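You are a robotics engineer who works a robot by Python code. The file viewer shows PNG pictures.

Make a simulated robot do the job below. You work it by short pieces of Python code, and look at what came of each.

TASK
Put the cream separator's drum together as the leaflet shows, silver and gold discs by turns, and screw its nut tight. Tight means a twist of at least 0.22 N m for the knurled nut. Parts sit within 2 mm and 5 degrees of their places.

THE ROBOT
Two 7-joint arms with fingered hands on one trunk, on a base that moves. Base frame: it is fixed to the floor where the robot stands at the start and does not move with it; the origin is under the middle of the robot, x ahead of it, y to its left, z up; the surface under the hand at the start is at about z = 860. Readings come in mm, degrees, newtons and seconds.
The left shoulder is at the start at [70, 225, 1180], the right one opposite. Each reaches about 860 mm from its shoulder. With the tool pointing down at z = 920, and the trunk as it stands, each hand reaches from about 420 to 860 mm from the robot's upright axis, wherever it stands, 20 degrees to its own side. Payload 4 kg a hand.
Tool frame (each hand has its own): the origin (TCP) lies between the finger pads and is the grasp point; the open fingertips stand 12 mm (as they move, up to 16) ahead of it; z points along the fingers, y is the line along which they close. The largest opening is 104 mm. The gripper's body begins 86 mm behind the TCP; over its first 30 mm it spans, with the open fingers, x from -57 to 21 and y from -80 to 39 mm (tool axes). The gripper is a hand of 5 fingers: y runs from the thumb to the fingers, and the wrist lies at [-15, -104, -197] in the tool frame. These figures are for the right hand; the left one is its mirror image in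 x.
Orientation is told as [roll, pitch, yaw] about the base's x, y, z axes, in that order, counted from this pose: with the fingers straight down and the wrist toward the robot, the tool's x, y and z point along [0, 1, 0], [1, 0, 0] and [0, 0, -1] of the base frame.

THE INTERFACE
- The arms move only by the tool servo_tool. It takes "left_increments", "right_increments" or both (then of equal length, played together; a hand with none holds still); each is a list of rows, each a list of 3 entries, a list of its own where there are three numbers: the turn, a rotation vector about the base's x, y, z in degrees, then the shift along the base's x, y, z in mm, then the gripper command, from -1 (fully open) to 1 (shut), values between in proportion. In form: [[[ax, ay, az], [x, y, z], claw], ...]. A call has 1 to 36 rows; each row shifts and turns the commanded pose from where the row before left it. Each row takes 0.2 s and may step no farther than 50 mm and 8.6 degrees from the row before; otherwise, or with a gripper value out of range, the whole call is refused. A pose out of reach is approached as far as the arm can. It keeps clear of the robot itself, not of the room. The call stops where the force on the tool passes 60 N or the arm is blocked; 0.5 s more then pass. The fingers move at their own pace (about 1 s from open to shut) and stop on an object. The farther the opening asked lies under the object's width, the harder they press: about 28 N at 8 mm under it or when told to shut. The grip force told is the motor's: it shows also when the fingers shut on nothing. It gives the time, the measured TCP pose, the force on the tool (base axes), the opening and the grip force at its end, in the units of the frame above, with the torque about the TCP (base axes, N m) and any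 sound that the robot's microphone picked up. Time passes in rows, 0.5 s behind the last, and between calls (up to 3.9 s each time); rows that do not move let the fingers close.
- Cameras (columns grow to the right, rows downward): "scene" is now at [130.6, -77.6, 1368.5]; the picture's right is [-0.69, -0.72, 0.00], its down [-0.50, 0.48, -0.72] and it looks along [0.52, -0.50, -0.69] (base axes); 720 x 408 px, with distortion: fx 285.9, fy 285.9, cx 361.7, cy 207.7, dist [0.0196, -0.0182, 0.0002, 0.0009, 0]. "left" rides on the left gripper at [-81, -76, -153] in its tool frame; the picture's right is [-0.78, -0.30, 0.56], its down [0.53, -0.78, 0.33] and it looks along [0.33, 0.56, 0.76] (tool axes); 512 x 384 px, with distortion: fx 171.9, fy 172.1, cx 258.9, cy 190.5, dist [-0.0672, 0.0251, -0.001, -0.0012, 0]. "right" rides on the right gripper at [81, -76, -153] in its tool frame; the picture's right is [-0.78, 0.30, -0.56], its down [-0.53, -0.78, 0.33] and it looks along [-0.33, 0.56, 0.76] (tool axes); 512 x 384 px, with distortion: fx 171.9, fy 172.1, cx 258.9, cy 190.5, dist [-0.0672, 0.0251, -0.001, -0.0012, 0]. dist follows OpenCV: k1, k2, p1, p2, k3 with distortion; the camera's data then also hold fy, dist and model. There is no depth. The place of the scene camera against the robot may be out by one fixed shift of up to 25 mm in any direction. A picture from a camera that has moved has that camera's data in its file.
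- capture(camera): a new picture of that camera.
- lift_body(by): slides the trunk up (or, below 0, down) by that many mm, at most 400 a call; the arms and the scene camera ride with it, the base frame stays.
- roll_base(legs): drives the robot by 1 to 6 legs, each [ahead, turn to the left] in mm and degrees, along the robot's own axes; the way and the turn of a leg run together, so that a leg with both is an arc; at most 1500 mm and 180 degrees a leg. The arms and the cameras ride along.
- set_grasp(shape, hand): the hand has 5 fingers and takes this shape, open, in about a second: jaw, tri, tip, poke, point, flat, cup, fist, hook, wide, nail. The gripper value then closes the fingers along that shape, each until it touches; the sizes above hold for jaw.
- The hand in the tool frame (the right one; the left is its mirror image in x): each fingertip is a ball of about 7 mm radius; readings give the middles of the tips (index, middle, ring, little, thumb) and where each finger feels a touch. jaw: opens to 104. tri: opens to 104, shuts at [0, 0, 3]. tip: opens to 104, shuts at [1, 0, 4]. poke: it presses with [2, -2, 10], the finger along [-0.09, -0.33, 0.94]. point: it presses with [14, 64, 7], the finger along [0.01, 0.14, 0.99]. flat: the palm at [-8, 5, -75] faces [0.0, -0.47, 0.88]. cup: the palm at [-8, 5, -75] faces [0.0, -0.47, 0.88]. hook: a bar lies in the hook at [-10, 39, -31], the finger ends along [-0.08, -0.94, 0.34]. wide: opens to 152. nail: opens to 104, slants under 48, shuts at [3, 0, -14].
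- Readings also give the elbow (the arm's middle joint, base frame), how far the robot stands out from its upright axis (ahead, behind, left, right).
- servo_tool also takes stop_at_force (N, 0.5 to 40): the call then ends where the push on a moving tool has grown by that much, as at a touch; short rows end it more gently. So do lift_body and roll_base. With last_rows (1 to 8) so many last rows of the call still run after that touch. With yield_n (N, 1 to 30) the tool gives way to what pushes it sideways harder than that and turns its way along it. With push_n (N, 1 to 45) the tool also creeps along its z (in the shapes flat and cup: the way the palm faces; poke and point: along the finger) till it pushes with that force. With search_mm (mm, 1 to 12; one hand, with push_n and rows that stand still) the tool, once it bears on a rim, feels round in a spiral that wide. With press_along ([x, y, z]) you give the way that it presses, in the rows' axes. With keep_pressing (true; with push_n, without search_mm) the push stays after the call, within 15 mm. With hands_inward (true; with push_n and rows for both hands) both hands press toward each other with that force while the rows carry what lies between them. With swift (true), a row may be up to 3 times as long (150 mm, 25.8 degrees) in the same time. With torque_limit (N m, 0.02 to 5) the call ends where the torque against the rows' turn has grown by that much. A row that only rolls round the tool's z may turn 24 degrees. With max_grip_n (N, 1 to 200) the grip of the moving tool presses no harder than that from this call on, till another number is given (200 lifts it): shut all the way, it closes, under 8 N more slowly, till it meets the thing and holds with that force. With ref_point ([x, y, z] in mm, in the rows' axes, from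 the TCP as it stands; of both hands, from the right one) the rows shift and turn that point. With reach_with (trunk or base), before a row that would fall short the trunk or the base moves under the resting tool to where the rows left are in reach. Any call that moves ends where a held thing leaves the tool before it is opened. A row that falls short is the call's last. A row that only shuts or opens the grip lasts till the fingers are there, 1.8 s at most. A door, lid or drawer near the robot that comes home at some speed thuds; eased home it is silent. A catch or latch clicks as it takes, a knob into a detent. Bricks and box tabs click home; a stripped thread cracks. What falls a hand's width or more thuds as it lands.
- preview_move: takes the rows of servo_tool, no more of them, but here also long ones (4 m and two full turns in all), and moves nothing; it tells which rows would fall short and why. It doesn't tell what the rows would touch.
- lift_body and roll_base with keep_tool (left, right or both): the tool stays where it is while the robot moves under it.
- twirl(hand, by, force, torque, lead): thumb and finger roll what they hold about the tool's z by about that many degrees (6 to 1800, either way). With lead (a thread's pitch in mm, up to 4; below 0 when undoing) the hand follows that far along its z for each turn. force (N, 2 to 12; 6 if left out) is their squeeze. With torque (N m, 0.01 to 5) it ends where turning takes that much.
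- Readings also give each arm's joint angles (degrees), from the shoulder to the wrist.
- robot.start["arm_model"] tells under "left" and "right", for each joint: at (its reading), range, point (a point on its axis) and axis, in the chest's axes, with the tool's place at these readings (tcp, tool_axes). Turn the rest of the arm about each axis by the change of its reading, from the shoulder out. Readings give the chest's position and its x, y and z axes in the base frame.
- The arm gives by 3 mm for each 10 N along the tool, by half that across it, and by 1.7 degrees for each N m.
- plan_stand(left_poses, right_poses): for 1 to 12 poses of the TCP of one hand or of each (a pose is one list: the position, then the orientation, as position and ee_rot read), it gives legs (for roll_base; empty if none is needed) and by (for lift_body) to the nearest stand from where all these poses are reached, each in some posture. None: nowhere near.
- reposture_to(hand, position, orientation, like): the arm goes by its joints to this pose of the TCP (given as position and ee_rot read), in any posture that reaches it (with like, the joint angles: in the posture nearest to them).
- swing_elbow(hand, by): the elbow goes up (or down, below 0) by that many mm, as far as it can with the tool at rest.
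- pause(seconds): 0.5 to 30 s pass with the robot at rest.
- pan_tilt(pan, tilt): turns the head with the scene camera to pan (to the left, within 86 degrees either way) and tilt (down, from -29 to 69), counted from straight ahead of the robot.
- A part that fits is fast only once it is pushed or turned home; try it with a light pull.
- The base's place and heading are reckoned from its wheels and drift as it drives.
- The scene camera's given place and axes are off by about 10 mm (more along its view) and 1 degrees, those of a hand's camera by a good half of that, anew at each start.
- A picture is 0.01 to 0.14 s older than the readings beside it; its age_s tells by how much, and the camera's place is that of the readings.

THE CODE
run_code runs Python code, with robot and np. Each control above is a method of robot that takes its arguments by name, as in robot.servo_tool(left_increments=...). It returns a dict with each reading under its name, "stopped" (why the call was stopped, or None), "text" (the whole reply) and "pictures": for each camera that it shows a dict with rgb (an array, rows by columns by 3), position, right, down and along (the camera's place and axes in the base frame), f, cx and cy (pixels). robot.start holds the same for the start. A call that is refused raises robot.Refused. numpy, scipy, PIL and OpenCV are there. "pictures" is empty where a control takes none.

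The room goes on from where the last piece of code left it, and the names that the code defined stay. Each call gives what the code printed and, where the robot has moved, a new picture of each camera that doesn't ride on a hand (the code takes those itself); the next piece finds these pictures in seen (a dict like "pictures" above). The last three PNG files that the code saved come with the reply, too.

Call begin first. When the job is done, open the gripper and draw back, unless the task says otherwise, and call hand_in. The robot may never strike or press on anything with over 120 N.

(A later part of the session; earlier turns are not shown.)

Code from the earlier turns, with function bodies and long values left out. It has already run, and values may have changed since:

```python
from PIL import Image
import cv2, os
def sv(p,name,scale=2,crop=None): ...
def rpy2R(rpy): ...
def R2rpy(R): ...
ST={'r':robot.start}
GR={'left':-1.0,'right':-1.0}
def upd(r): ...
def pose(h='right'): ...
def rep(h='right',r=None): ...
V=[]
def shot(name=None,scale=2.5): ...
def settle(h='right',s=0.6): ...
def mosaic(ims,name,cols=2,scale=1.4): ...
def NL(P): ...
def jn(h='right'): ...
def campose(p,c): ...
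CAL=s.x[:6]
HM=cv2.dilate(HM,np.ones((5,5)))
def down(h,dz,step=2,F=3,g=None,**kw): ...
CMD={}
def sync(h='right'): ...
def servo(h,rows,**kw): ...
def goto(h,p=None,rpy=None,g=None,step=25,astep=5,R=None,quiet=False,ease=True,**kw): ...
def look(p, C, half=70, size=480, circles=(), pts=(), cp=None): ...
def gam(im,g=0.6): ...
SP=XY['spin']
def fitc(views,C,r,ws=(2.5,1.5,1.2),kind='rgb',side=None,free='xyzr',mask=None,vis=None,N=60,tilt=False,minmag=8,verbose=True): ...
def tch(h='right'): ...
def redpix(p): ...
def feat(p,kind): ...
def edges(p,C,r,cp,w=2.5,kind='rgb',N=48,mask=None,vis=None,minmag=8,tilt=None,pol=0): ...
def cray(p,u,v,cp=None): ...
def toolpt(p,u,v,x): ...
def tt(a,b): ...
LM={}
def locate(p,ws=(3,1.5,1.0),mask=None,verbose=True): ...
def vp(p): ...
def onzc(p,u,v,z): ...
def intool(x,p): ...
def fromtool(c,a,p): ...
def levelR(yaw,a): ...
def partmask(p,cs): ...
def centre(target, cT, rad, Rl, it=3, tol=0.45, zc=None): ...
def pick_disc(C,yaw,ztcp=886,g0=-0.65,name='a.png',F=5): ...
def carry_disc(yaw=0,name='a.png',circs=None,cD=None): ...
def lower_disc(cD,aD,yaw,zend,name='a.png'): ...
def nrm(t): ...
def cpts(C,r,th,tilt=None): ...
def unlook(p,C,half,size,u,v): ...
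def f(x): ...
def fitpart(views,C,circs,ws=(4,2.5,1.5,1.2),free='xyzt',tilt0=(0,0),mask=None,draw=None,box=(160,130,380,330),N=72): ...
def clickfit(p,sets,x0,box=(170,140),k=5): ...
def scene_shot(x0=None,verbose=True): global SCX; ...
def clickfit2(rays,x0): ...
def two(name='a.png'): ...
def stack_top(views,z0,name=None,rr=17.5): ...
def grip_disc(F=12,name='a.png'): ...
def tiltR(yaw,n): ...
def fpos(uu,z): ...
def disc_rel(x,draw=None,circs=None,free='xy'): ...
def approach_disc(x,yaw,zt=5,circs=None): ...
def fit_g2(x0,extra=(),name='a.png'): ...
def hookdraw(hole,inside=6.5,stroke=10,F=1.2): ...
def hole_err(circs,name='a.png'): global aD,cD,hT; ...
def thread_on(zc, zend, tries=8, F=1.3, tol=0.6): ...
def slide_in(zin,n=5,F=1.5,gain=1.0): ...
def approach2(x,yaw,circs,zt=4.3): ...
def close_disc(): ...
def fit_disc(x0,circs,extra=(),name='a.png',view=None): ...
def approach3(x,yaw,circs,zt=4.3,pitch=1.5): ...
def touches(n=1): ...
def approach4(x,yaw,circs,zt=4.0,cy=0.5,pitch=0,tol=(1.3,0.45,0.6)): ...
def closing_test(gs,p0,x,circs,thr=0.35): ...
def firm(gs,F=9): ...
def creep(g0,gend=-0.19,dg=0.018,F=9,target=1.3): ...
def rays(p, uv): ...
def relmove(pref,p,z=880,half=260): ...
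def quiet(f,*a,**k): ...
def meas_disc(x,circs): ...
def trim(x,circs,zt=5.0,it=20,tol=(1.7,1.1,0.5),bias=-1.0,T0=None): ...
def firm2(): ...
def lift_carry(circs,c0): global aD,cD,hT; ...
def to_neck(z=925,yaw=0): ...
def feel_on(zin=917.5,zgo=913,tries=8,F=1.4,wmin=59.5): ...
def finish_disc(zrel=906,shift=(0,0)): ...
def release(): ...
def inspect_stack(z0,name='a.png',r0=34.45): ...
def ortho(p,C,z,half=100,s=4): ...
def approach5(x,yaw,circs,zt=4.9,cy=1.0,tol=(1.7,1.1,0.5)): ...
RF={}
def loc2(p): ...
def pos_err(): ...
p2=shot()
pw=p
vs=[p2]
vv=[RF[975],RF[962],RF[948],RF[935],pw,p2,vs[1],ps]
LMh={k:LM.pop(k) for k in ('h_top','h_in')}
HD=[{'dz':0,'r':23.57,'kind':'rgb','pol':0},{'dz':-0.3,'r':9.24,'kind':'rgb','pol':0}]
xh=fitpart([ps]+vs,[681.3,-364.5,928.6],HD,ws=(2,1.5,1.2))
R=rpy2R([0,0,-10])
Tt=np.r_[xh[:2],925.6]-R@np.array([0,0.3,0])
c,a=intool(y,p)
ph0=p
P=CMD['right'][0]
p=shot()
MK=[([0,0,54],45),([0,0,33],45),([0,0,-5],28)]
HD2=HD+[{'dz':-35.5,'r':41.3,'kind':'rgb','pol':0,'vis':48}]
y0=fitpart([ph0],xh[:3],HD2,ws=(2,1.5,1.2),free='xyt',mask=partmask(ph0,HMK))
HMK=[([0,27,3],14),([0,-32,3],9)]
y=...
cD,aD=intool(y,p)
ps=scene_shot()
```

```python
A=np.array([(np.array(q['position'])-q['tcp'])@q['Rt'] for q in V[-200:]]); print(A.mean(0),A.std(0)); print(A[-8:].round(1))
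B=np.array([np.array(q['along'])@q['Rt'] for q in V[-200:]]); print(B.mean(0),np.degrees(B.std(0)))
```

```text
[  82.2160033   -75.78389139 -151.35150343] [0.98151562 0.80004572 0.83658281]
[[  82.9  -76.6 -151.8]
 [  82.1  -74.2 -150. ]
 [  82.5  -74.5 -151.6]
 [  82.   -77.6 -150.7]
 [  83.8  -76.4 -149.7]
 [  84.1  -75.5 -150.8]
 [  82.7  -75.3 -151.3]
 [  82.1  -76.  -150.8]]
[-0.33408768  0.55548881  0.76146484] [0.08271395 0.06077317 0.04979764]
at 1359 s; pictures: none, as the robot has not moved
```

```python
OFF=np.array([(np.array(q['position'])-q['tcp'])@q['Rt'] for q in V[-400:]]).mean(0); print(OFF)
def fixp(p):
    p['tcp_read']=p.get('tcp_read',p['tcp']); p['tcp']=np.array(p['position'])-p['Rt']@OFF; return p
def shot(name=None,scale=2.5):
    r=robot.capture(camera='right'); p=r['pictures']['right']
    if 'right_position' in r: upd(r)
    p['tcp'],p['Rt']=pose('right'); fixp(p); V.append(p)
    if name: sv(p,name,scale)
    return p
fixp(ph0); LM.update(LMh); locate(ph0,mask=partmask(ph0,[([0,0,3],3)])); [LM.pop(k) for k in LMh]
y0=fitpart([ph0],xh[:3],HD2,ws=(2,1.5,1.2),free='xyt',mask=partmask(ph0,[([0,32,3],14),([0,-38,3],9)])); c0,a0=intool(y0,ph0); print('on mat',c0,a0)
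fixp(p); locate(p,mask=partmask(p,MK))
y=fitpart([p],p['tcp_true']+p['Rt_true']@c0,HD2,ws=(2.5,1.5,1.2),free='xyt',mask=partmask(p,HMK)); cD,aD=intool(y,p); print(cD.round(2),aD.round(3))
for z in RF:
    q=RF[z]; fixp(q); locate(q,verbose=False); s=fitc([q],LM['sp_in']['C'],LM['sp_in']['r'],free='xy',verbose=False); s2=fitc([q],LM['sp_in']['C'],8.0,free='xyr',ws=(1.5,1.2),verbose=False); print(z,q['dp'].round(2),s[:2].round(2),s2[:4].round(2))
mosaic([gam(look(RF[z],[*SP,945],22,600,circles=[([*SP,956],8),([*SP,940],9),([*SP,931],9)]),.8) for z in (975,935)],'a.png',2,1)
```

```text
[  82.24423842  -75.77206593 -151.40777013]
locate [-0.18  0.11 -0.09 -0.13  0.19  1.46] n 51 med 0.16
part [ 681.  -364.5  928.6] rel axis [251.8  41. ] tilt [0.4 0.7] n 46 med 0.11
on mat [-1.86645732  1.03133377 -3.13578637] [-0.01630233 -0.00829206 -0.99983272]
locate [ 0.    0.02 -0.09  1.08 -0.17 -0.47] n 117 med 0.22
part [ 521.6 -441.6 1024.7] rel axis [ 92.4 -36.1] tilt [0.5 1.6] n 58 med 0.21
[-1.99  1.8  -3.14] [-0.03  -0.013 -0.999]
975 [ 0.05  0.11 -0.04 -0.05  0.15  0.29] [ 428.78 -405.35] [ 428.67 -405.08  955.97    7.34]
962 [ 0.1   0.08 -0.01 -0.31  0.64  0.14] [ 428.95 -405.36] [ 427.97 -404.82  955.97    6.54]
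948 [ 0.04  0.09 -0.11 -1.18  0.55 -0.  ] [ 429.07 -405.42] [ 429.16 -405.57  955.97    7.38]
935 [0.03 0.18 0.01 0.93 1.16 0.15] [ 428.93 -405.49] [ 428.72 -405.41  955.97    7.5 ]
at 1359 s; pictures: a.png
```

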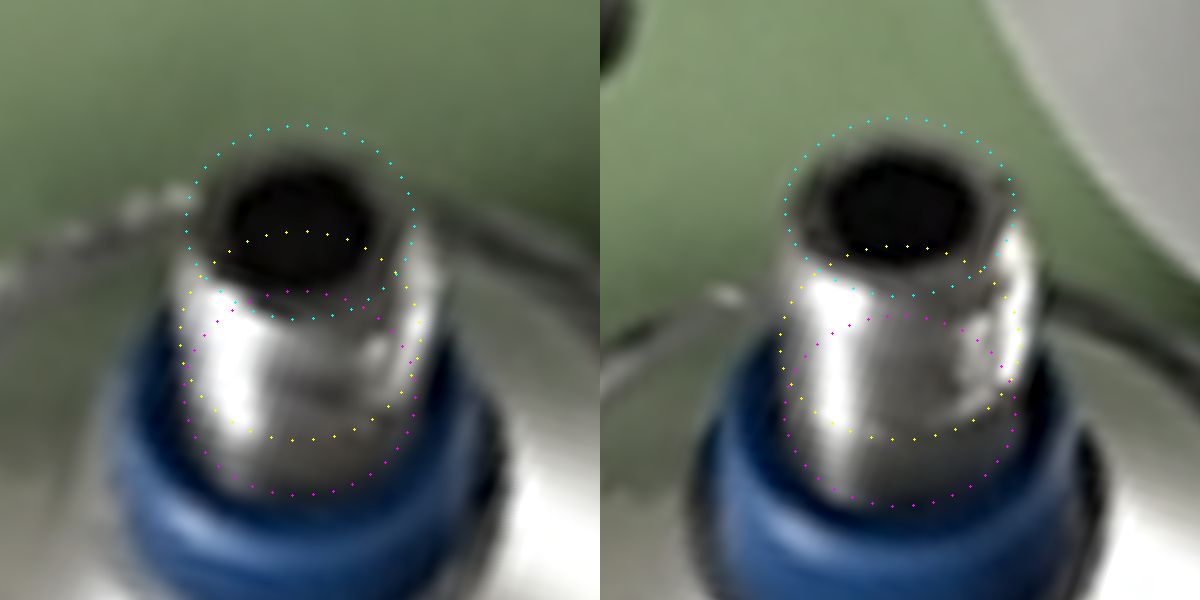

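```python
SPN=np.array([429.0,-405.45]); hT=np.array([-1.95,1.55,-3.1]); aH=np.array([-0.012,-0.005,-1.0]); aH/=np.linalg.norm(aH)
RL=levelR(0,aH); print(R2rpy(RL))
def pos_err():
    settle(); p=shot(); locate(p,mask=partmask(p,MK),verbose=False)
    h=p['tcp_true']+p['Rt_true']@hT
    return SPN-h[:2],p
Tt=np.r_[SPN,0]-np.r_[(RL@hT)[:2],0]
goto('right',Tt+[0,0,1022],R=RL,step=14,quiet=True); e,p=pos_err(); print(e,p['dp'].round(1))
r=goto('right',Tt+[0,0,995],step=4,stop_at_force=2.5); e,p=pos_err(); print(e,p['dp'].round(1))
if not r['stopped']:
    r=goto('right',Tt+[0,0,964],step=3,ease=False,stop_at_force=2.5); e,p=pos_err(); print(e,p['dp'].round(1),p['tcp_true'])
tch(); sv(p,'a.png',5,(160,120,370,330)); ps=scene_shot(); mosaic([gam(look(ps,[*SP,925],75,700),.75)],'b.png',1,1)
```

```text
[-0.68751635  0.28645589 -0.00171868]
[ 0.65782999 -2.52810645] [ 0.  -0.1  0.   0.5  0.5  0.5]
right t 1364.5 pos [428.0, -403.1, 995.9] rot [-0.6, 0.5, 0.0] F [-0.1, -0.4, -1.1] T [0.03, -0.01, 0.03] w 38.7 gf 14.6 stop None
[ 0.27787273 -0.80836685] [-0.1  0.   0.  -0.4 -0.5  0. ]
right t 1367.8 pos [427.5, -402.5, 965.8] rot [-0.7, 0.3, 0.0] F [-0.6, -0.3, -2.6] T [0.0, 0.02, 0.03] w 38.8 gf 13.6 stop None
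[ 0.27574266 -1.04390511] [-0.1  0.1  0.  -1.1 -0.1  0. ] [ 427.15001193 -402.49746306  965.0539466 ]
   tips [[9.1, 25.8, 3.5], [-8.2, 26.2, 3.7], [-24.9, -4.1, -65.4], [-36.8, -5.4, -70.6], [0.5, -27.5, 3.3]] ['right_mean force: [0.14, 0.28, -1.37]', 'right_touch: [[7.1, 22.3, 3.9], [-7.0, 23.3, 4.3], -, -, [0.5, -22.3, 2.8]]']
scene [-1.3  0.1 -0.2  3.3 -7.7 -6.2] 115 0.23
at 1368 s; pictures: scene, a.png, b.png
```

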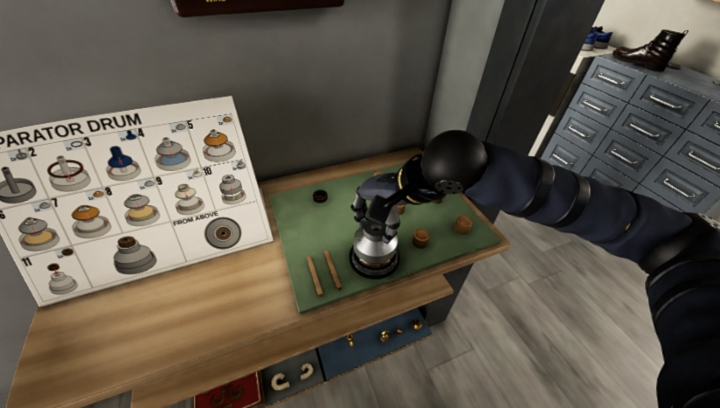

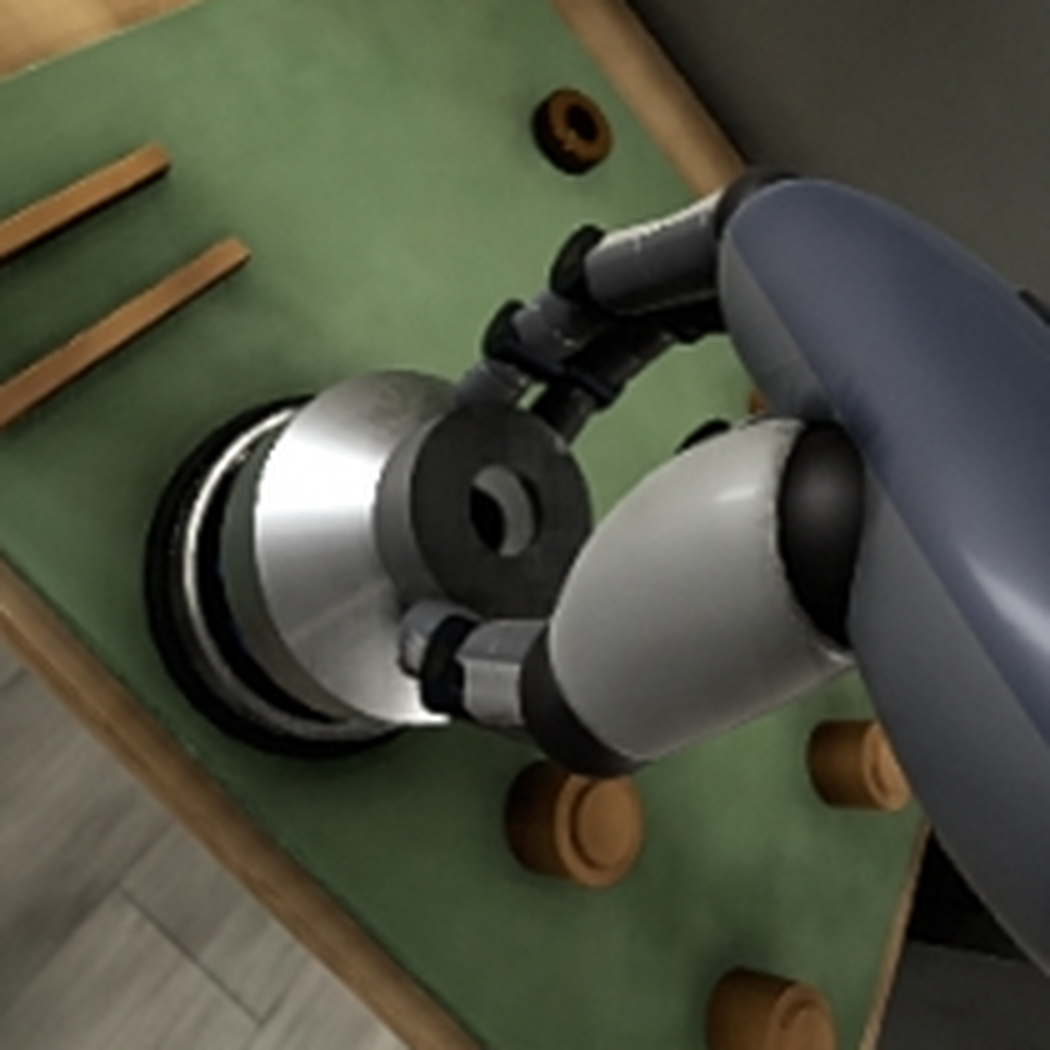

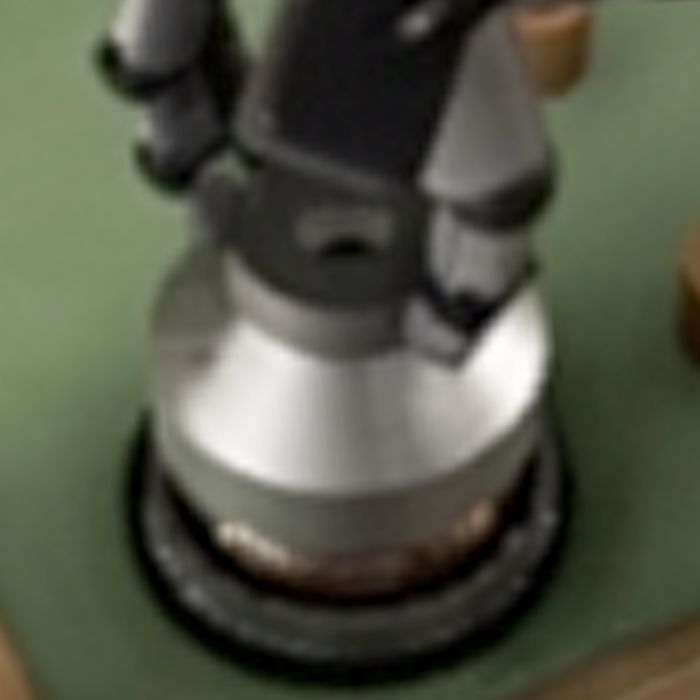

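```python
res=feel_on(zin=951.5,zgo=947.5,tries=8,F=2.5,wmin=36); print(res); tch(); sv(V[-1],'a.png',5,(160,120,370,330)); ps=scene_shot(); mosaic([gam(look(ps,[*SP,915],70,700),.75)],'b.png',1,1)
```

```text
try 0 err [ 0.4 -1.4] z 965.0 F [-0.28, -0.09, -1.31] touch z [3.8, 4.1, None, None, 3.7]
 try 1 err [ 0.6 -0.6] z 953.1 F [0.6, -1.25, -0.54] touch z [4.1, 3.2, None, None, 3.0]
 try 2 err [-0.4 -0.3] z 952.6 F [-0.43, -0.54, -1.6] touch z [4.5, 5.0, None, None, 2.8]
 try 3 err [ 0.4 -0. ] z 948.4 F [0.57, -1.24, -1.56] touch z [4.5, 4.0, None, None, 3.4]
True
   tips [[9.1, 25.8, 3.5], [-8.2, 26.2, 3.7], [-24.9, -4.1, -65.4], [-36.8, -5.4, -70.6], [0.1, -28.2, 2.8]] ['right_mean force: [0.57, -1.24, -1.56]', 'right_touch: [[6.5, 21.8, 4.5], [-6.7, 22.7, 4.0], -, -, [0.0, -23.0, 3.4]]']
scene [-1.5 -0.1 -0.   1.9 -7.2 -8.6] 118 0.26
at 1383 s; pictures: scene, a.png, b.png
```

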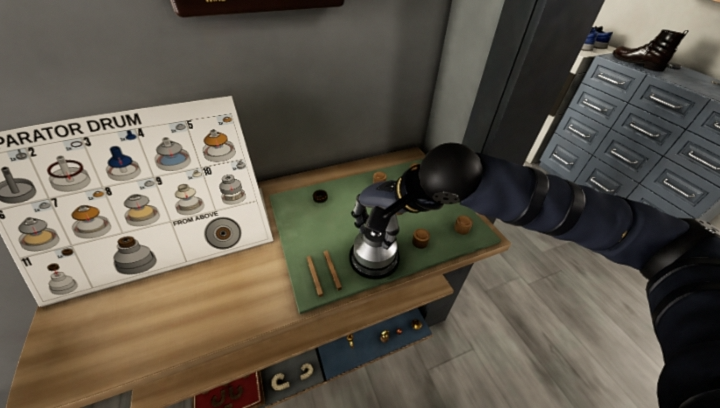

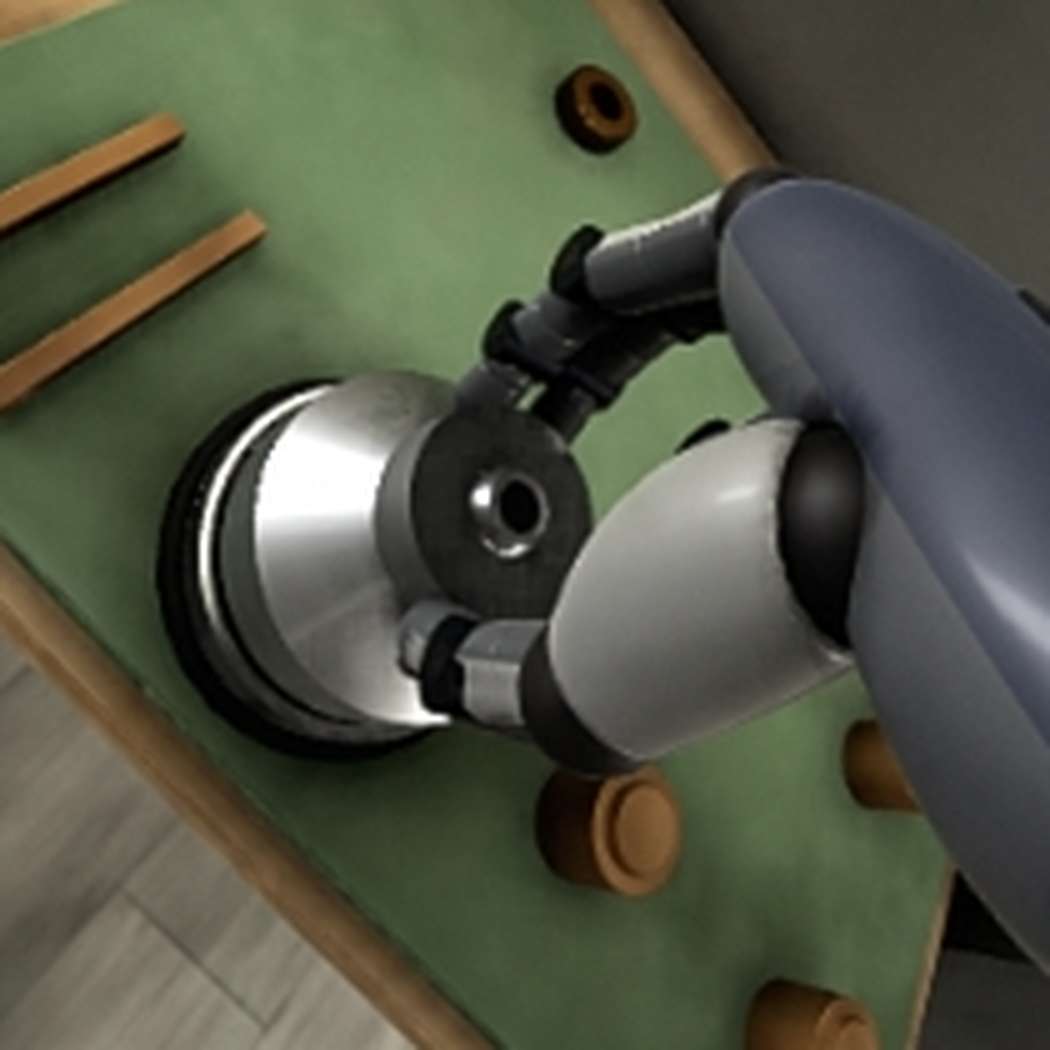

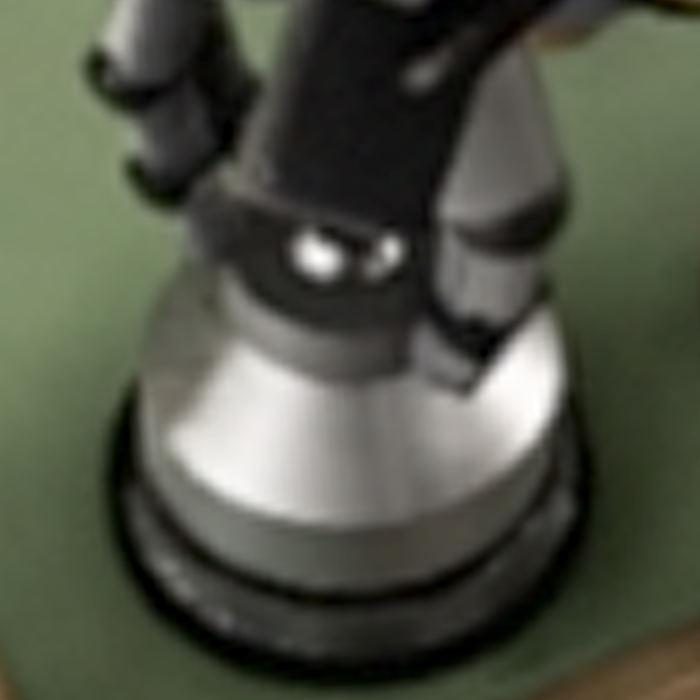

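```python
G=GR['right']
for k in range(4):
    r=ST['r']; F=np.array(r['right_mean force']); z=V[-1]['tcp_true'][2]
    s=np.clip(F[:2]*0.35,-0.6,0.6); n=max(3,int((z-933)/0.6))
    r=servo('right',[[[0,0,0],[s[0]/2,s[1]/2,0],G]]*2+[[[0,0,0],[0,0,-0.6],G]]*n,stop_at_force=3.5); rep()
    e,p=pos_err(); print(e.round(1),p['tcp_true'].round(1),'top z',(p['tcp_true'][2]+3.1).round(1)); tch()
    if ST['r']['right_mean force'][2]>0.5 and p['tcp_true'][2]<940: break
sv(p,'a.png',5,(160,120,370,330)); ps=scene_shot(); mosaic([gam(look(ps,[*SP,915],70,700),.75)],'b.png',1,1)
```

```text
right t 1388.2 pos [427.5, -404.3, 937.1] rot [-0.7, 0.1, 0.0] F [-0.4, 1.0, 0.2] T [0.0, -0.03, 0.0] w 39.3 gf 13.6 stop stopped in row 25 (right hand): the force on the tool changed by as much as was asked; the commanded pose now lies on the row's line, as far along as the tool got
[-0.2  0.5] [ 427.7 -404.   937. ] top z 940.1
   tips [[9.1, 25.8, 3.5], [-8.2, 26.2, 3.7], [-24.9, -4.1, -65.4], [-36.8, -5.4, -70.6], [0.1, -28.2, 2.8]] ['right_mean force: [-0.14, -0.14, 0.52]', 'right_touch: [[7.2, 22.5, 2.9], [-7.0, 23.7, 4.2], -, -, [-0.3, -23.1, 2.9]]']
scene [-1.5  0.1 -0.1  3.3 -5.7 -6.4] 110 0.2
at 1389 s; pictures: scene, a.png, b.png
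```

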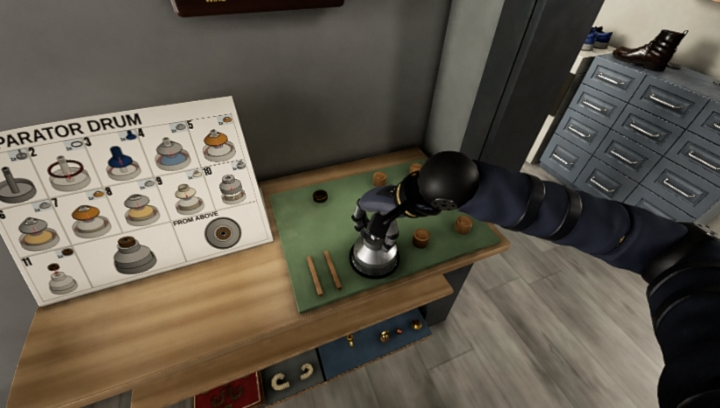

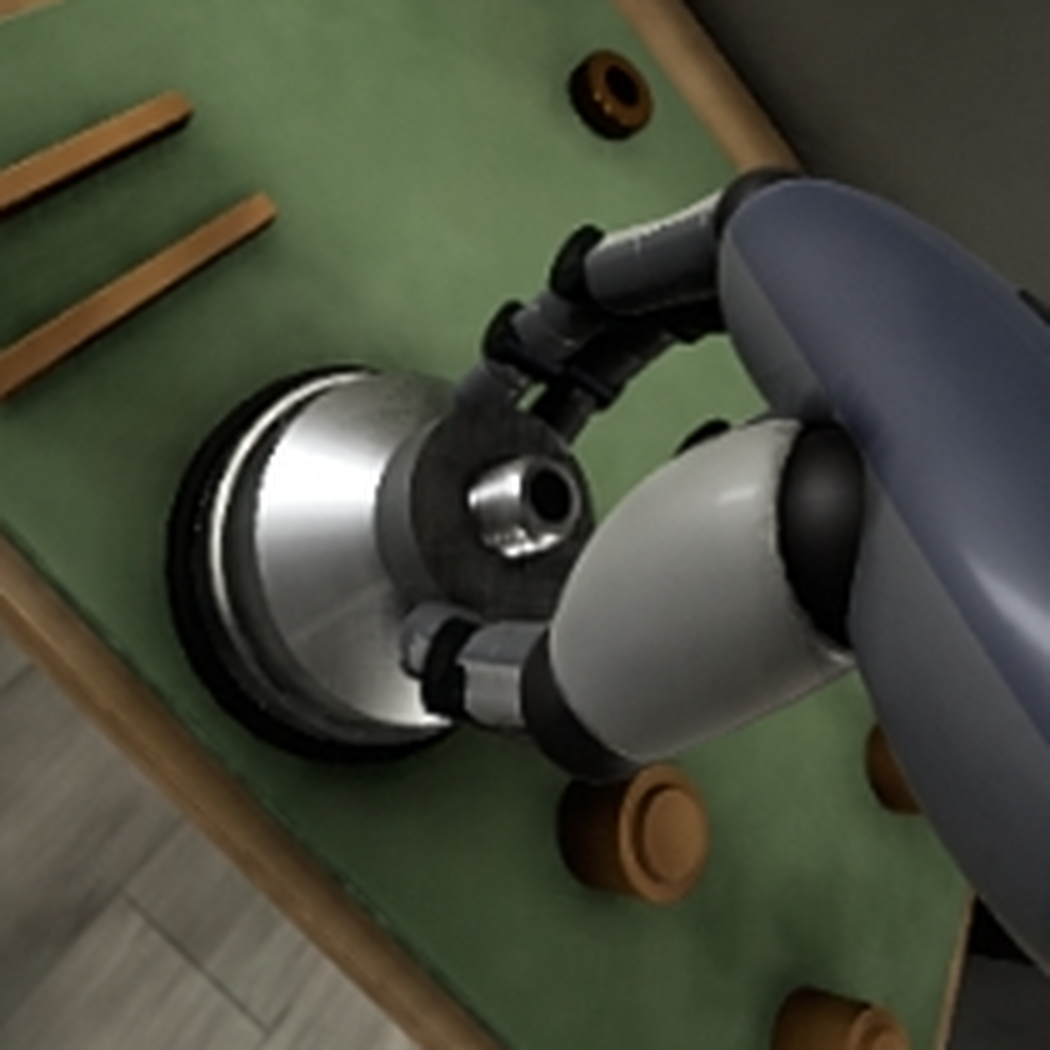

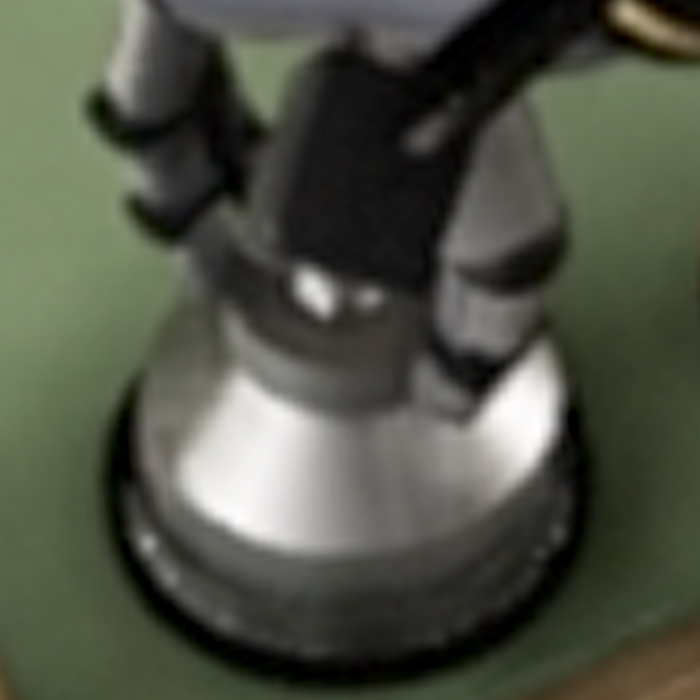

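```python
r=servo('right',[[[0,0,0],[0,0,0],G]]*6,push_n=5); rep(); e,p=pos_err(); print(p['tcp_true'],ST['r']['right_mean force'])
r=servo('right',[[[0,0,0],[0,0,0.3],G]]*2)
r=servo('right',[[[0,0,0],[0,0,0],g] for g in (0.1,-0.05,-0.2,-0.3,-0.3)]); rep()
P=CMD['right'][0]; goto('right',[P[0],P[1],990],step=10,quiet=True)
goto('right',[SP[0]+35,SP[1]-45,995],[0,0,0],step=15,quiet=True); settle(); p=shot(); locate(p); ps=scene_shot()
goto('right',[SP[0]+75,SP[1]-20,1000],[0,0,0],step=15,quiet=True); settle(); p2=shot(); locate(p2)
yh=fitpart([ps,p,p2],[*SP,940],HD2[:1]+HD2[2:],ws=(2,1.5,1.2))
mosaic([gam(look(q,[*SP,915],58,700,circles=[(yh[:3],23.57),(yh[:3]-35.5*nrm(yh[3:]),41.3)]),.8) for q in (ps,p)],'a.png',2,1)
```

```text
right t 1390.2 pos [427.8, -404.2, 936.8] rot [-0.7, 0.0, 0.0] F [-0.9, 0.3, 2.5] T [0.0, -0.06, 0.03] w 39.1 gf 14.3 stop None
[ 428.03252724 -404.03224984  936.82214337] [-0.32, -0.47, 2.34]
right t 1393.9 pos [427.6, -403.9, 937.1] rot [-0.6, 0.2, 0.0] F [0.4, -0.7, 0.0] T [0.0, 0.0, 0.02] w 66.9 gf 0.0 stop None
locate [ 0.1   0.11 -0.15  0.18  0.43 -0.14] n 123 med 0.22
scene [-1.2  0.1 -0.3  6.3 -8.2 -8.1] 116 0.23
locate [ 0.07  0.14 -0.1   1.09 -1.06 -1.17] n 107 med 0.19
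part [ 428.7 -404.4  942. ] rel axis [-0.5  1.1] tilt [-0.4 -0.6] n 336 med 0.2
at 1402 s; pictures: scene, a.png
```

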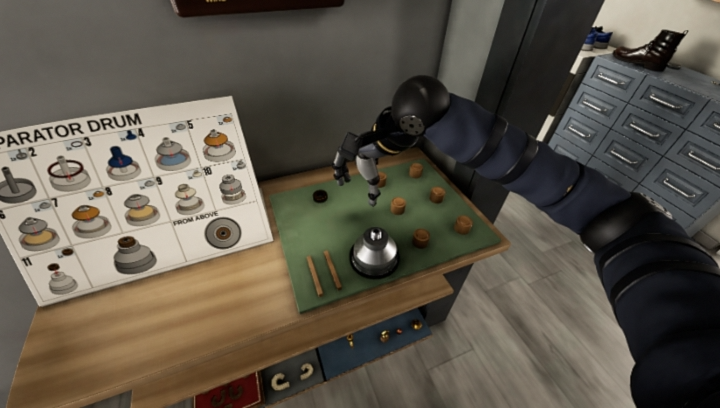

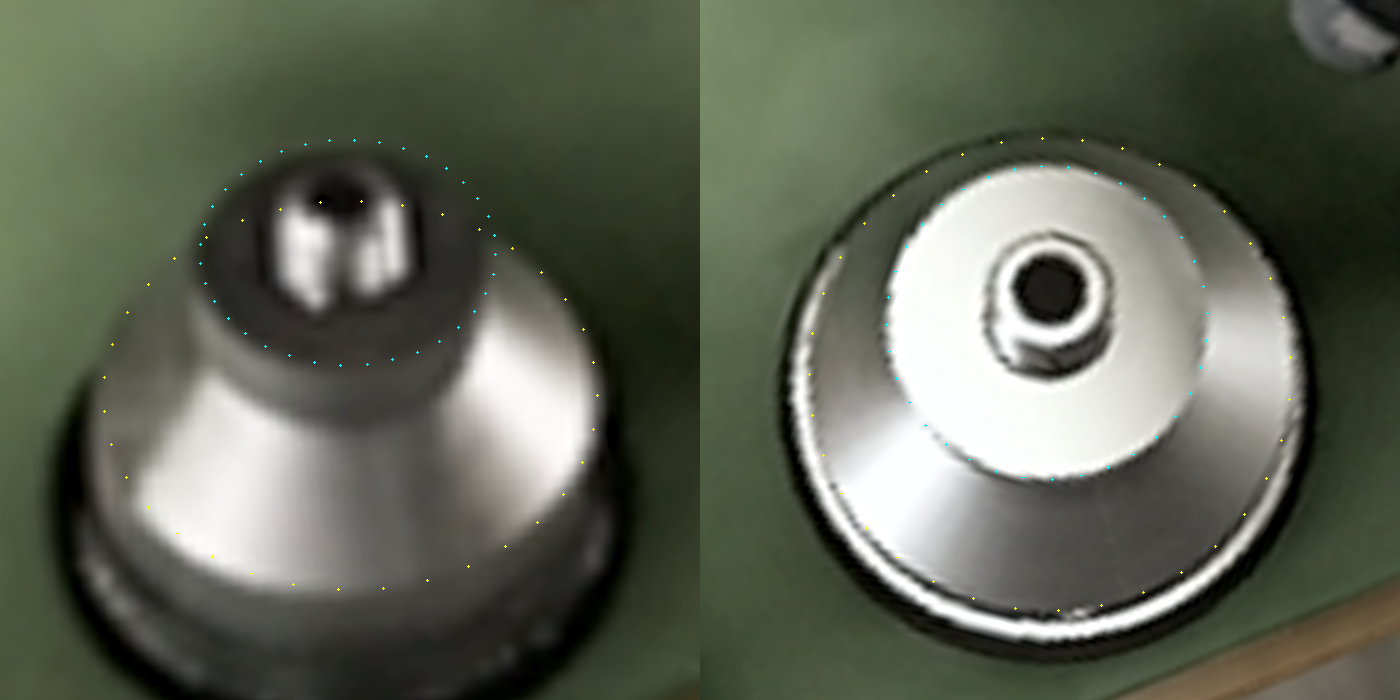

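```python
ph1,ph2=p,p2
NT=[{'dz':0,'r':18.1,'kind':'rgb','pol':0,'side':'far'},{'dz':0,'r':9.3,'kind':'rgb','pol':0}]
for q in vs: fixp(q)
xn=fitpart(vs,[648,-425.7,884],NT,ws=(2,1.5,1.2),free='xyz')
R=rpy2R([0,0,-10]); Tt=np.r_[648.0,-425.7,885.5]-R@np.array([-1.3,1.2,0])
goto('right',np.r_[Tt[:2],1000],R=R,g=-0.1,step=18,quiet=True)
goto('right',Tt+[0,0,45],step=15,quiet=True); settle(); q=shot(); locate(q); xn=fitpart(vs+[q],xn[:3],NT,ws=(2,1.5,1.2),free='xyz')
goto('right',Tt+[0,0,10],step=6,stop_at_force=3,quiet=True); r=down('right',15,step=0.8,F=2); tch(); jn()
settle(); p=shot(); locate(p,mask=partmask(p,[([0,0,3],3)])); print(p['tcp_true'],ST['r']['right_mean force'])
y=fitpart([p],xn[:3],NT,ws=(2,1.5,1.2),free='xy',draw='a.png',box=(190,150,330,290)); print(intool(y,p))
```

```text
part [ 648.  -425.6  884.7] rel axis [218.8 -20.1] tilt [0. 0.] n 311 med 0.14
locate [-0.12  0.04 -0.05 -0.4  -1.03  1.95] n 34 med 0.2
part [ 647.9 -425.6  884.7] rel axis [218.7 -20.1] tilt [0. 0.] n 329 med 0.15
right t 1413.3 pos [647.6, -423.4, 884.5] rot [0.0, 0.4, -9.9] F [-0.7, -0.2, 1.0] T [-0.02, -0.02, 0.0] w 56.8 gf 0.0 stop stopped in row 15 (right hand): the force on the tool changed by as much as was asked; the commanded pose now lies on the row's line, as far along as the tool got
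   tips [[8.5, 35.2, 4.3], [-8.8, 36.3, 3.5], [-24.4, -7.3, -55.1], [-35.7, -8.7, -62.8], [0.3, -36.4, 3.1]] ['right_touch: [-, [-12.4, 34.9, 12.2], -, -, -]']
   q [62.7, 26.1, -60.1, 74.8, 43.7, -66.6, 31.0] elbow [247.7, -505.1, 1046.9] chest [54.4, -47.9, 1175.3]
locate [ 0.   -0.    0.    0.43 -0.4   0.29] n 8 med 0.14
[ 648.24516296 -423.5253259   884.20509361] [-0.09, -0.28, 2.14]
Traceback (most recent call last):
  File "code184", line 10, in <module>
    y=fitpart([p],xn[:3],NT,ws=(2,1.5,1.2),free='xy',draw='a.png',box=(190,150,330,290)); print(intool(y,p))
  File "code69", line 19, in fitpart
    s=least_squares(f,x[idx],loss='cauchy',f_scale=0.3 if w<3 else 0.8,x_scale=np.array([1,1,1,.03,.03])[idx]); x[idx]=s.x
  File "code69", line 18, in f
    return np.concatenate([((pr(p,cpts(cen(z,c),c['r'],th,z[3:5]),None,cp)-uv)*n).sum(1) for p,cp,c,th,uv,n in obs])
           ~~~~~~~~~~~~~~^^^^^^^^^^^^^^^^^^^^^^^^^^^^^^^^^^^^^^^^^^^^^^^^^^^^^^^^^^^^^^^^^^^^^^^^^^^^^^^^^^^^^^^^^^^
ValueError: need at least one array to concatenate
at 1414 s; pictures: scene
```

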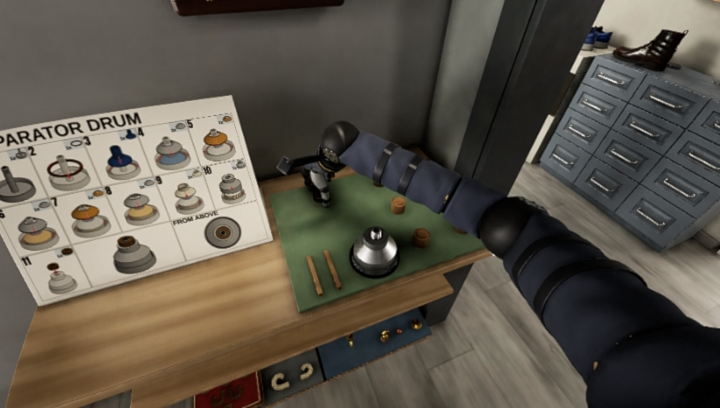

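```python
servo('right',[[[0,0,0],[0,0,0.45],GR['right']]]*2); servo('right',[[[0,0,0],[0,0,0],g] for g in (-0.03,0.04,0.11,0.11)]); settle(); rep(); tch()
p=shot(); Zm=np.zeros_like(HM); locate(p,mask=Zm if False else None) if False else None
p['cp']=campose(p,CAL)
y=fitpart([p],xn[:3],NT,ws=(3,2,1.2),free='xy',mask=Zm,draw='a.png',box=(190,150,330,290)); print(intool(y,p))
```

```text
right t 1416.4 pos [647.4, -424.8, 886.3] rot [0.0, 0.5, -9.9] F [-0.8, 0.1, -0.1] T [0.0, 0.01, 0.02] w 46.5 gf 0.0 stop None
   tips [[9.4, 30.0, 3.9], [-9.3, 30.6, 4.4], [-24.8, -6.4, -55.5], [-36.9, -7.4, -62.0], [-0.2, -31.1, 3.2]] ['right_mean force: [0.18, 0.33, -0.01]']
part [ 647.3 -426.1  884.7] rel axis [218.1 -20.6] tilt [0. 0.] n 3 med 0.01
(array([-1.41819464, -0.27374078,  0.79646595]), array([-5.48270176e-17, -8.72653550e-03, -9.99961923e-01]))
at 1416 s; pictures: scene, a.png
```

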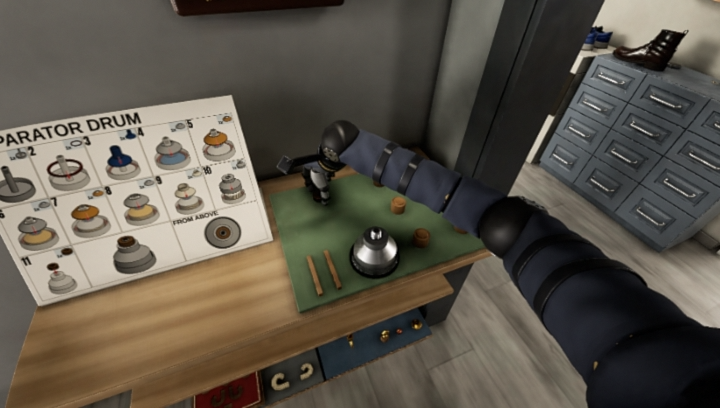

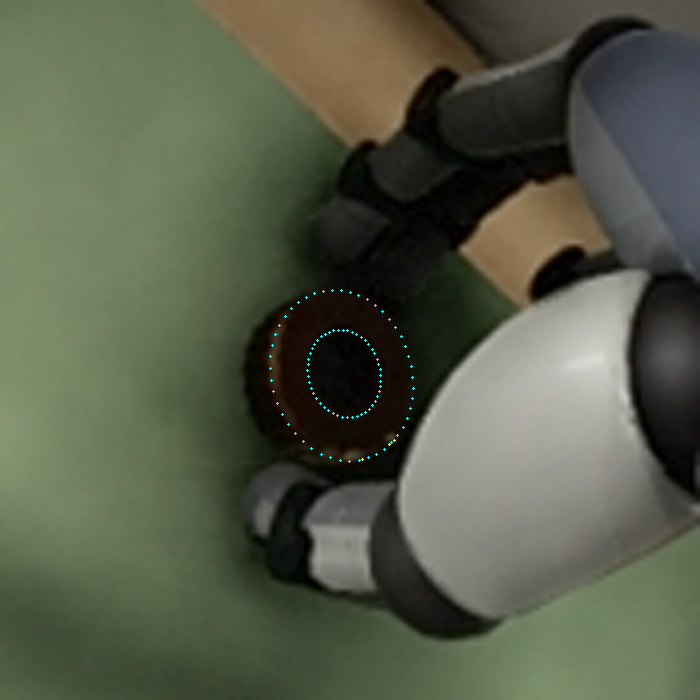

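```python
servo('right',[[[0,0,0],[0,0,-0.3],GR['right']]]*2); settle(); rep(); tch()
LM.pop('n_top',None); g=0.11
while g<0.5:
    g+=0.025; r=servo('right',[[[0,0,0],[0,0,0],round(g,3)]]*2,max_grip_n=4)
    if r.get('right_touch'): print(round(g,2),r['right_gripper_width'],r['right_gripper_force'],r.get('right_touch'),r['right_mean force'])
    if r['right_gripper_force']>1.5: break
print(touches(3)); rep(); tch()
p=shot(); Image.fromarray(cv2.resize(gam(p['rgb'][150:290,190:330],.5),None,fx=6,fy=6,interpolation=cv2.INTER_CUBIC)).save('a.png')
```

```text
right t 1417.7 pos [646.3, -423.4, 884.6] rot [0.0, 0.5, -9.9] F [0.2, -0.3, -0.5] T [0.0, -0.01, -0.01] w 46.5 gf 0.1 stop None
   tips [[9.4, 30.0, 3.9], [-9.3, 30.6, 4.4], [-24.8, -6.4, -55.5], [-36.9, -7.4, -62.0], [-0.2, -31.1, 3.2]] ['right_mean force: [0.3, 0.06, 0.19]']
0.36 33.5 0.0 [None, [-7.0, 19.4, 4.9], None, None, None] [0.21, -0.14, 0.12]
0.39 32.7 0.1 [None, [-8.3, 20.1, 8.3], None, None, [1.5, -17.3, 2.6]] [0.47, -0.02, 0.27]
0.41 31.4 0.0 [None, [-7.1, 19.3, 6.2], None, None, [0.9, -16.9, 2.9]] [0.82, -0.85, 0.89]
0.44 30.9 3.0 [[5.4, 16.1, 3.5], [-7.4, 19.2, 5.5], None, None, [-0.1, -17.1, 3.2]] [0.55, -0.35, 0.28]
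[[  5.8  15.4   2.9]
 [ -6.8  18.7   5.2]
 [  0.7 -17.1   3.4]]
right t 1428.5 pos [646.3, -423.3, 884.6] rot [0.0, 0.5, -9.9] F [-0.1, -0.2, -0.3] T [-0.01, -0.02, -0.01] w 32.1 gf 2.3 stop None
   tips [[9.2, 22.1, 3.9], [-9.3, 23.0, 3.3], [-24.4, -6.0, -60.5], [-35.8, -7.2, -66.3], [0.1, -22.5, 2.4]] ['right_mean force: [0.1, -0.29, 0.18]', 'right_touch: [[6.0, 15.4, 3.3], [-6.7, 18.5, 5.6], -, -, [-0.2, -16.9, 3.1]]']
at 1429 s; pictures: scene, a.png
```

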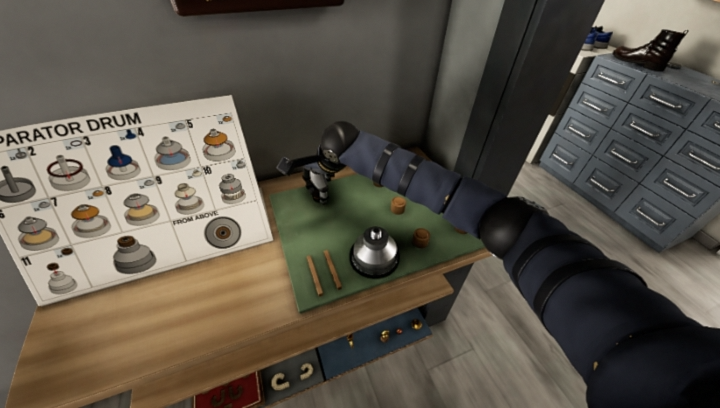

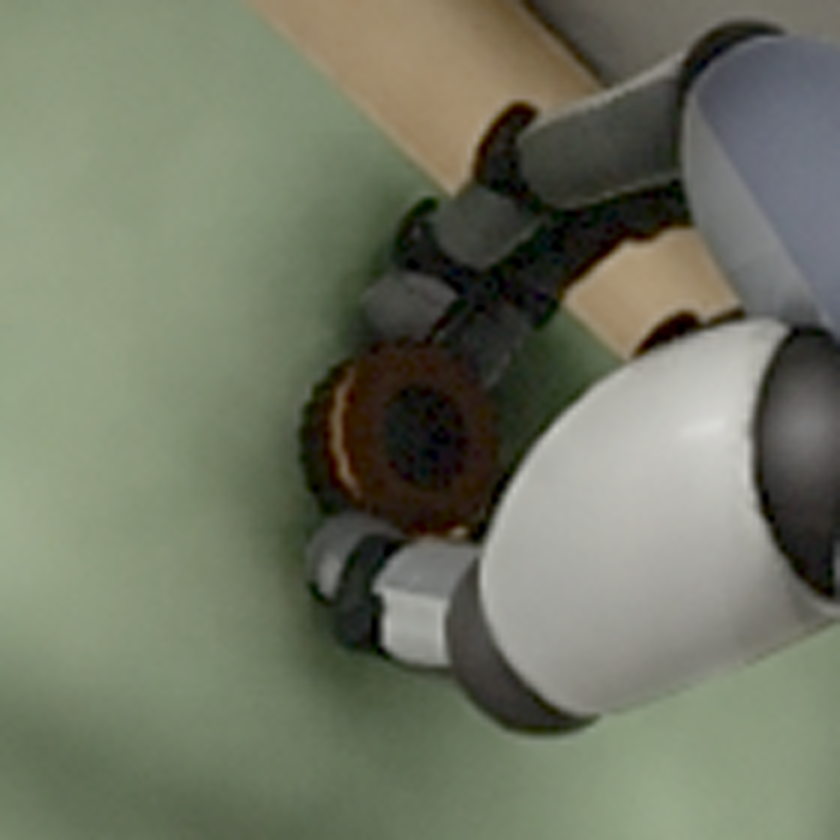

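```python
pn0=p
for dg,F in ((0.065,6),(0.14,9),(0.22,12)):
    r=servo('right',[[[0,0,0],[0,0,0],round(g+dg,3)]]*3,max_grip_n=F); print(r['right_gripper_width'],r['right_gripper_force'],r.get('right_touch'),r['stopped'],r['right_mean force'])
    if r['right_gripper_width']<26 or r['stopped']: break
else:
    G=GR['right']; r=servo('right',[[[0,0,0],[0,0,4],G]]*2+[[[0,0,0],[0,0,8],G]]*3); settle(); rep(); tch()
    if r['right_gripper_width']>26:
        goto('right',[600,-440,985],[0,0,-5],step=14,quiet=True)
        goto('right',[520,-440,985],[0,0,0],step=14,astep=3); settle(); print(touches(3)); tch()
p=shot(); ps=scene_shot()
mosaic([cv2.resize(gam(q['rgb'][180:270,220:310],.5),None,fx=8,fy=8,interpolation=cv2.INTER_CUBIC) for q in (pn0,p)],'a.png',2,1)
mosaic([gam(look(ps,p['tcp']-[0,0,5],40,600),.6)],'b.png',1,1)
```

```text
32.0 4.4 [[5.8, 17.1, 3.0], [-6.8, 19.2, 5.6], None, None, [-0.2, -16.7, 2.9]] None [0.08, -0.05, 0.06]
30.5 6.6 [[4.7, 17.4, 4.0], [-7.3, 17.2, 4.0], None, None, [-0.3, -17.0, 3.4]] None [-0.07, 0.28, -0.18]
28.6 8.6 [[6.8, 16.5, 3.6], [-5.0, 17.9, 3.9], None, None, [0.0, -17.1, 2.3]] None [-0.3, -0.19, 0.26]
right t 1432.9 pos [647.4, -423.2, 915.9] rot [0.0, 0.5, -9.9] F [0.2, 0.1, -0.9] T [-0.02, -0.03, -0.02] w 28.5 gf 12.0 stop None
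   tips [[9.0, 21.1, 3.4], [-8.4, 23.9, 3.7], [-25.1, -3.6, -65.9], [-37.3, -5.1, -71.2], [0.6, -21.4, 2.6]] ['right_mean force: [-0.07, -0.01, -1.11]', 'right_touch: [[5.8, 16.7, 3.4], [-6.2, 19.5, 4.4], -, -, [0.6, -15.8, 3.2]]']
right t 1438.0 pos [519.8, -441.2, 985.7] rot [-0.1, 0.0, -0.2] F [-0.3, -0.2, -2.3] T [0.01, 0.01, 0.02] w 28.5 gf 11.9 stop None
[[  6.   15.5   4.4]
 [ -6.   18.4   4.1]
 [  0.6 -16.7   3.4]]
   tips [[9.2, 20.6, 4.2], [-8.1, 22.7, 4.0], [-25.1, -3.6, -65.9], [-37.3, -5.1, -71.2], [-0.5, -22.7, 2.0]] ['right_mean force: [-0.25, 0.15, -0.78]', 'right_touch: [[6.1, 15.6, 4.2], [-5.8, 18.4, 3.8], -, -, [0.0, -16.4, 3.0]]']
scene [-1.1  0.2 -0.4  5.8 -7.7 -4.5] 123 0.28
at 1440 s; pictures: scene, a.png, b.png
```

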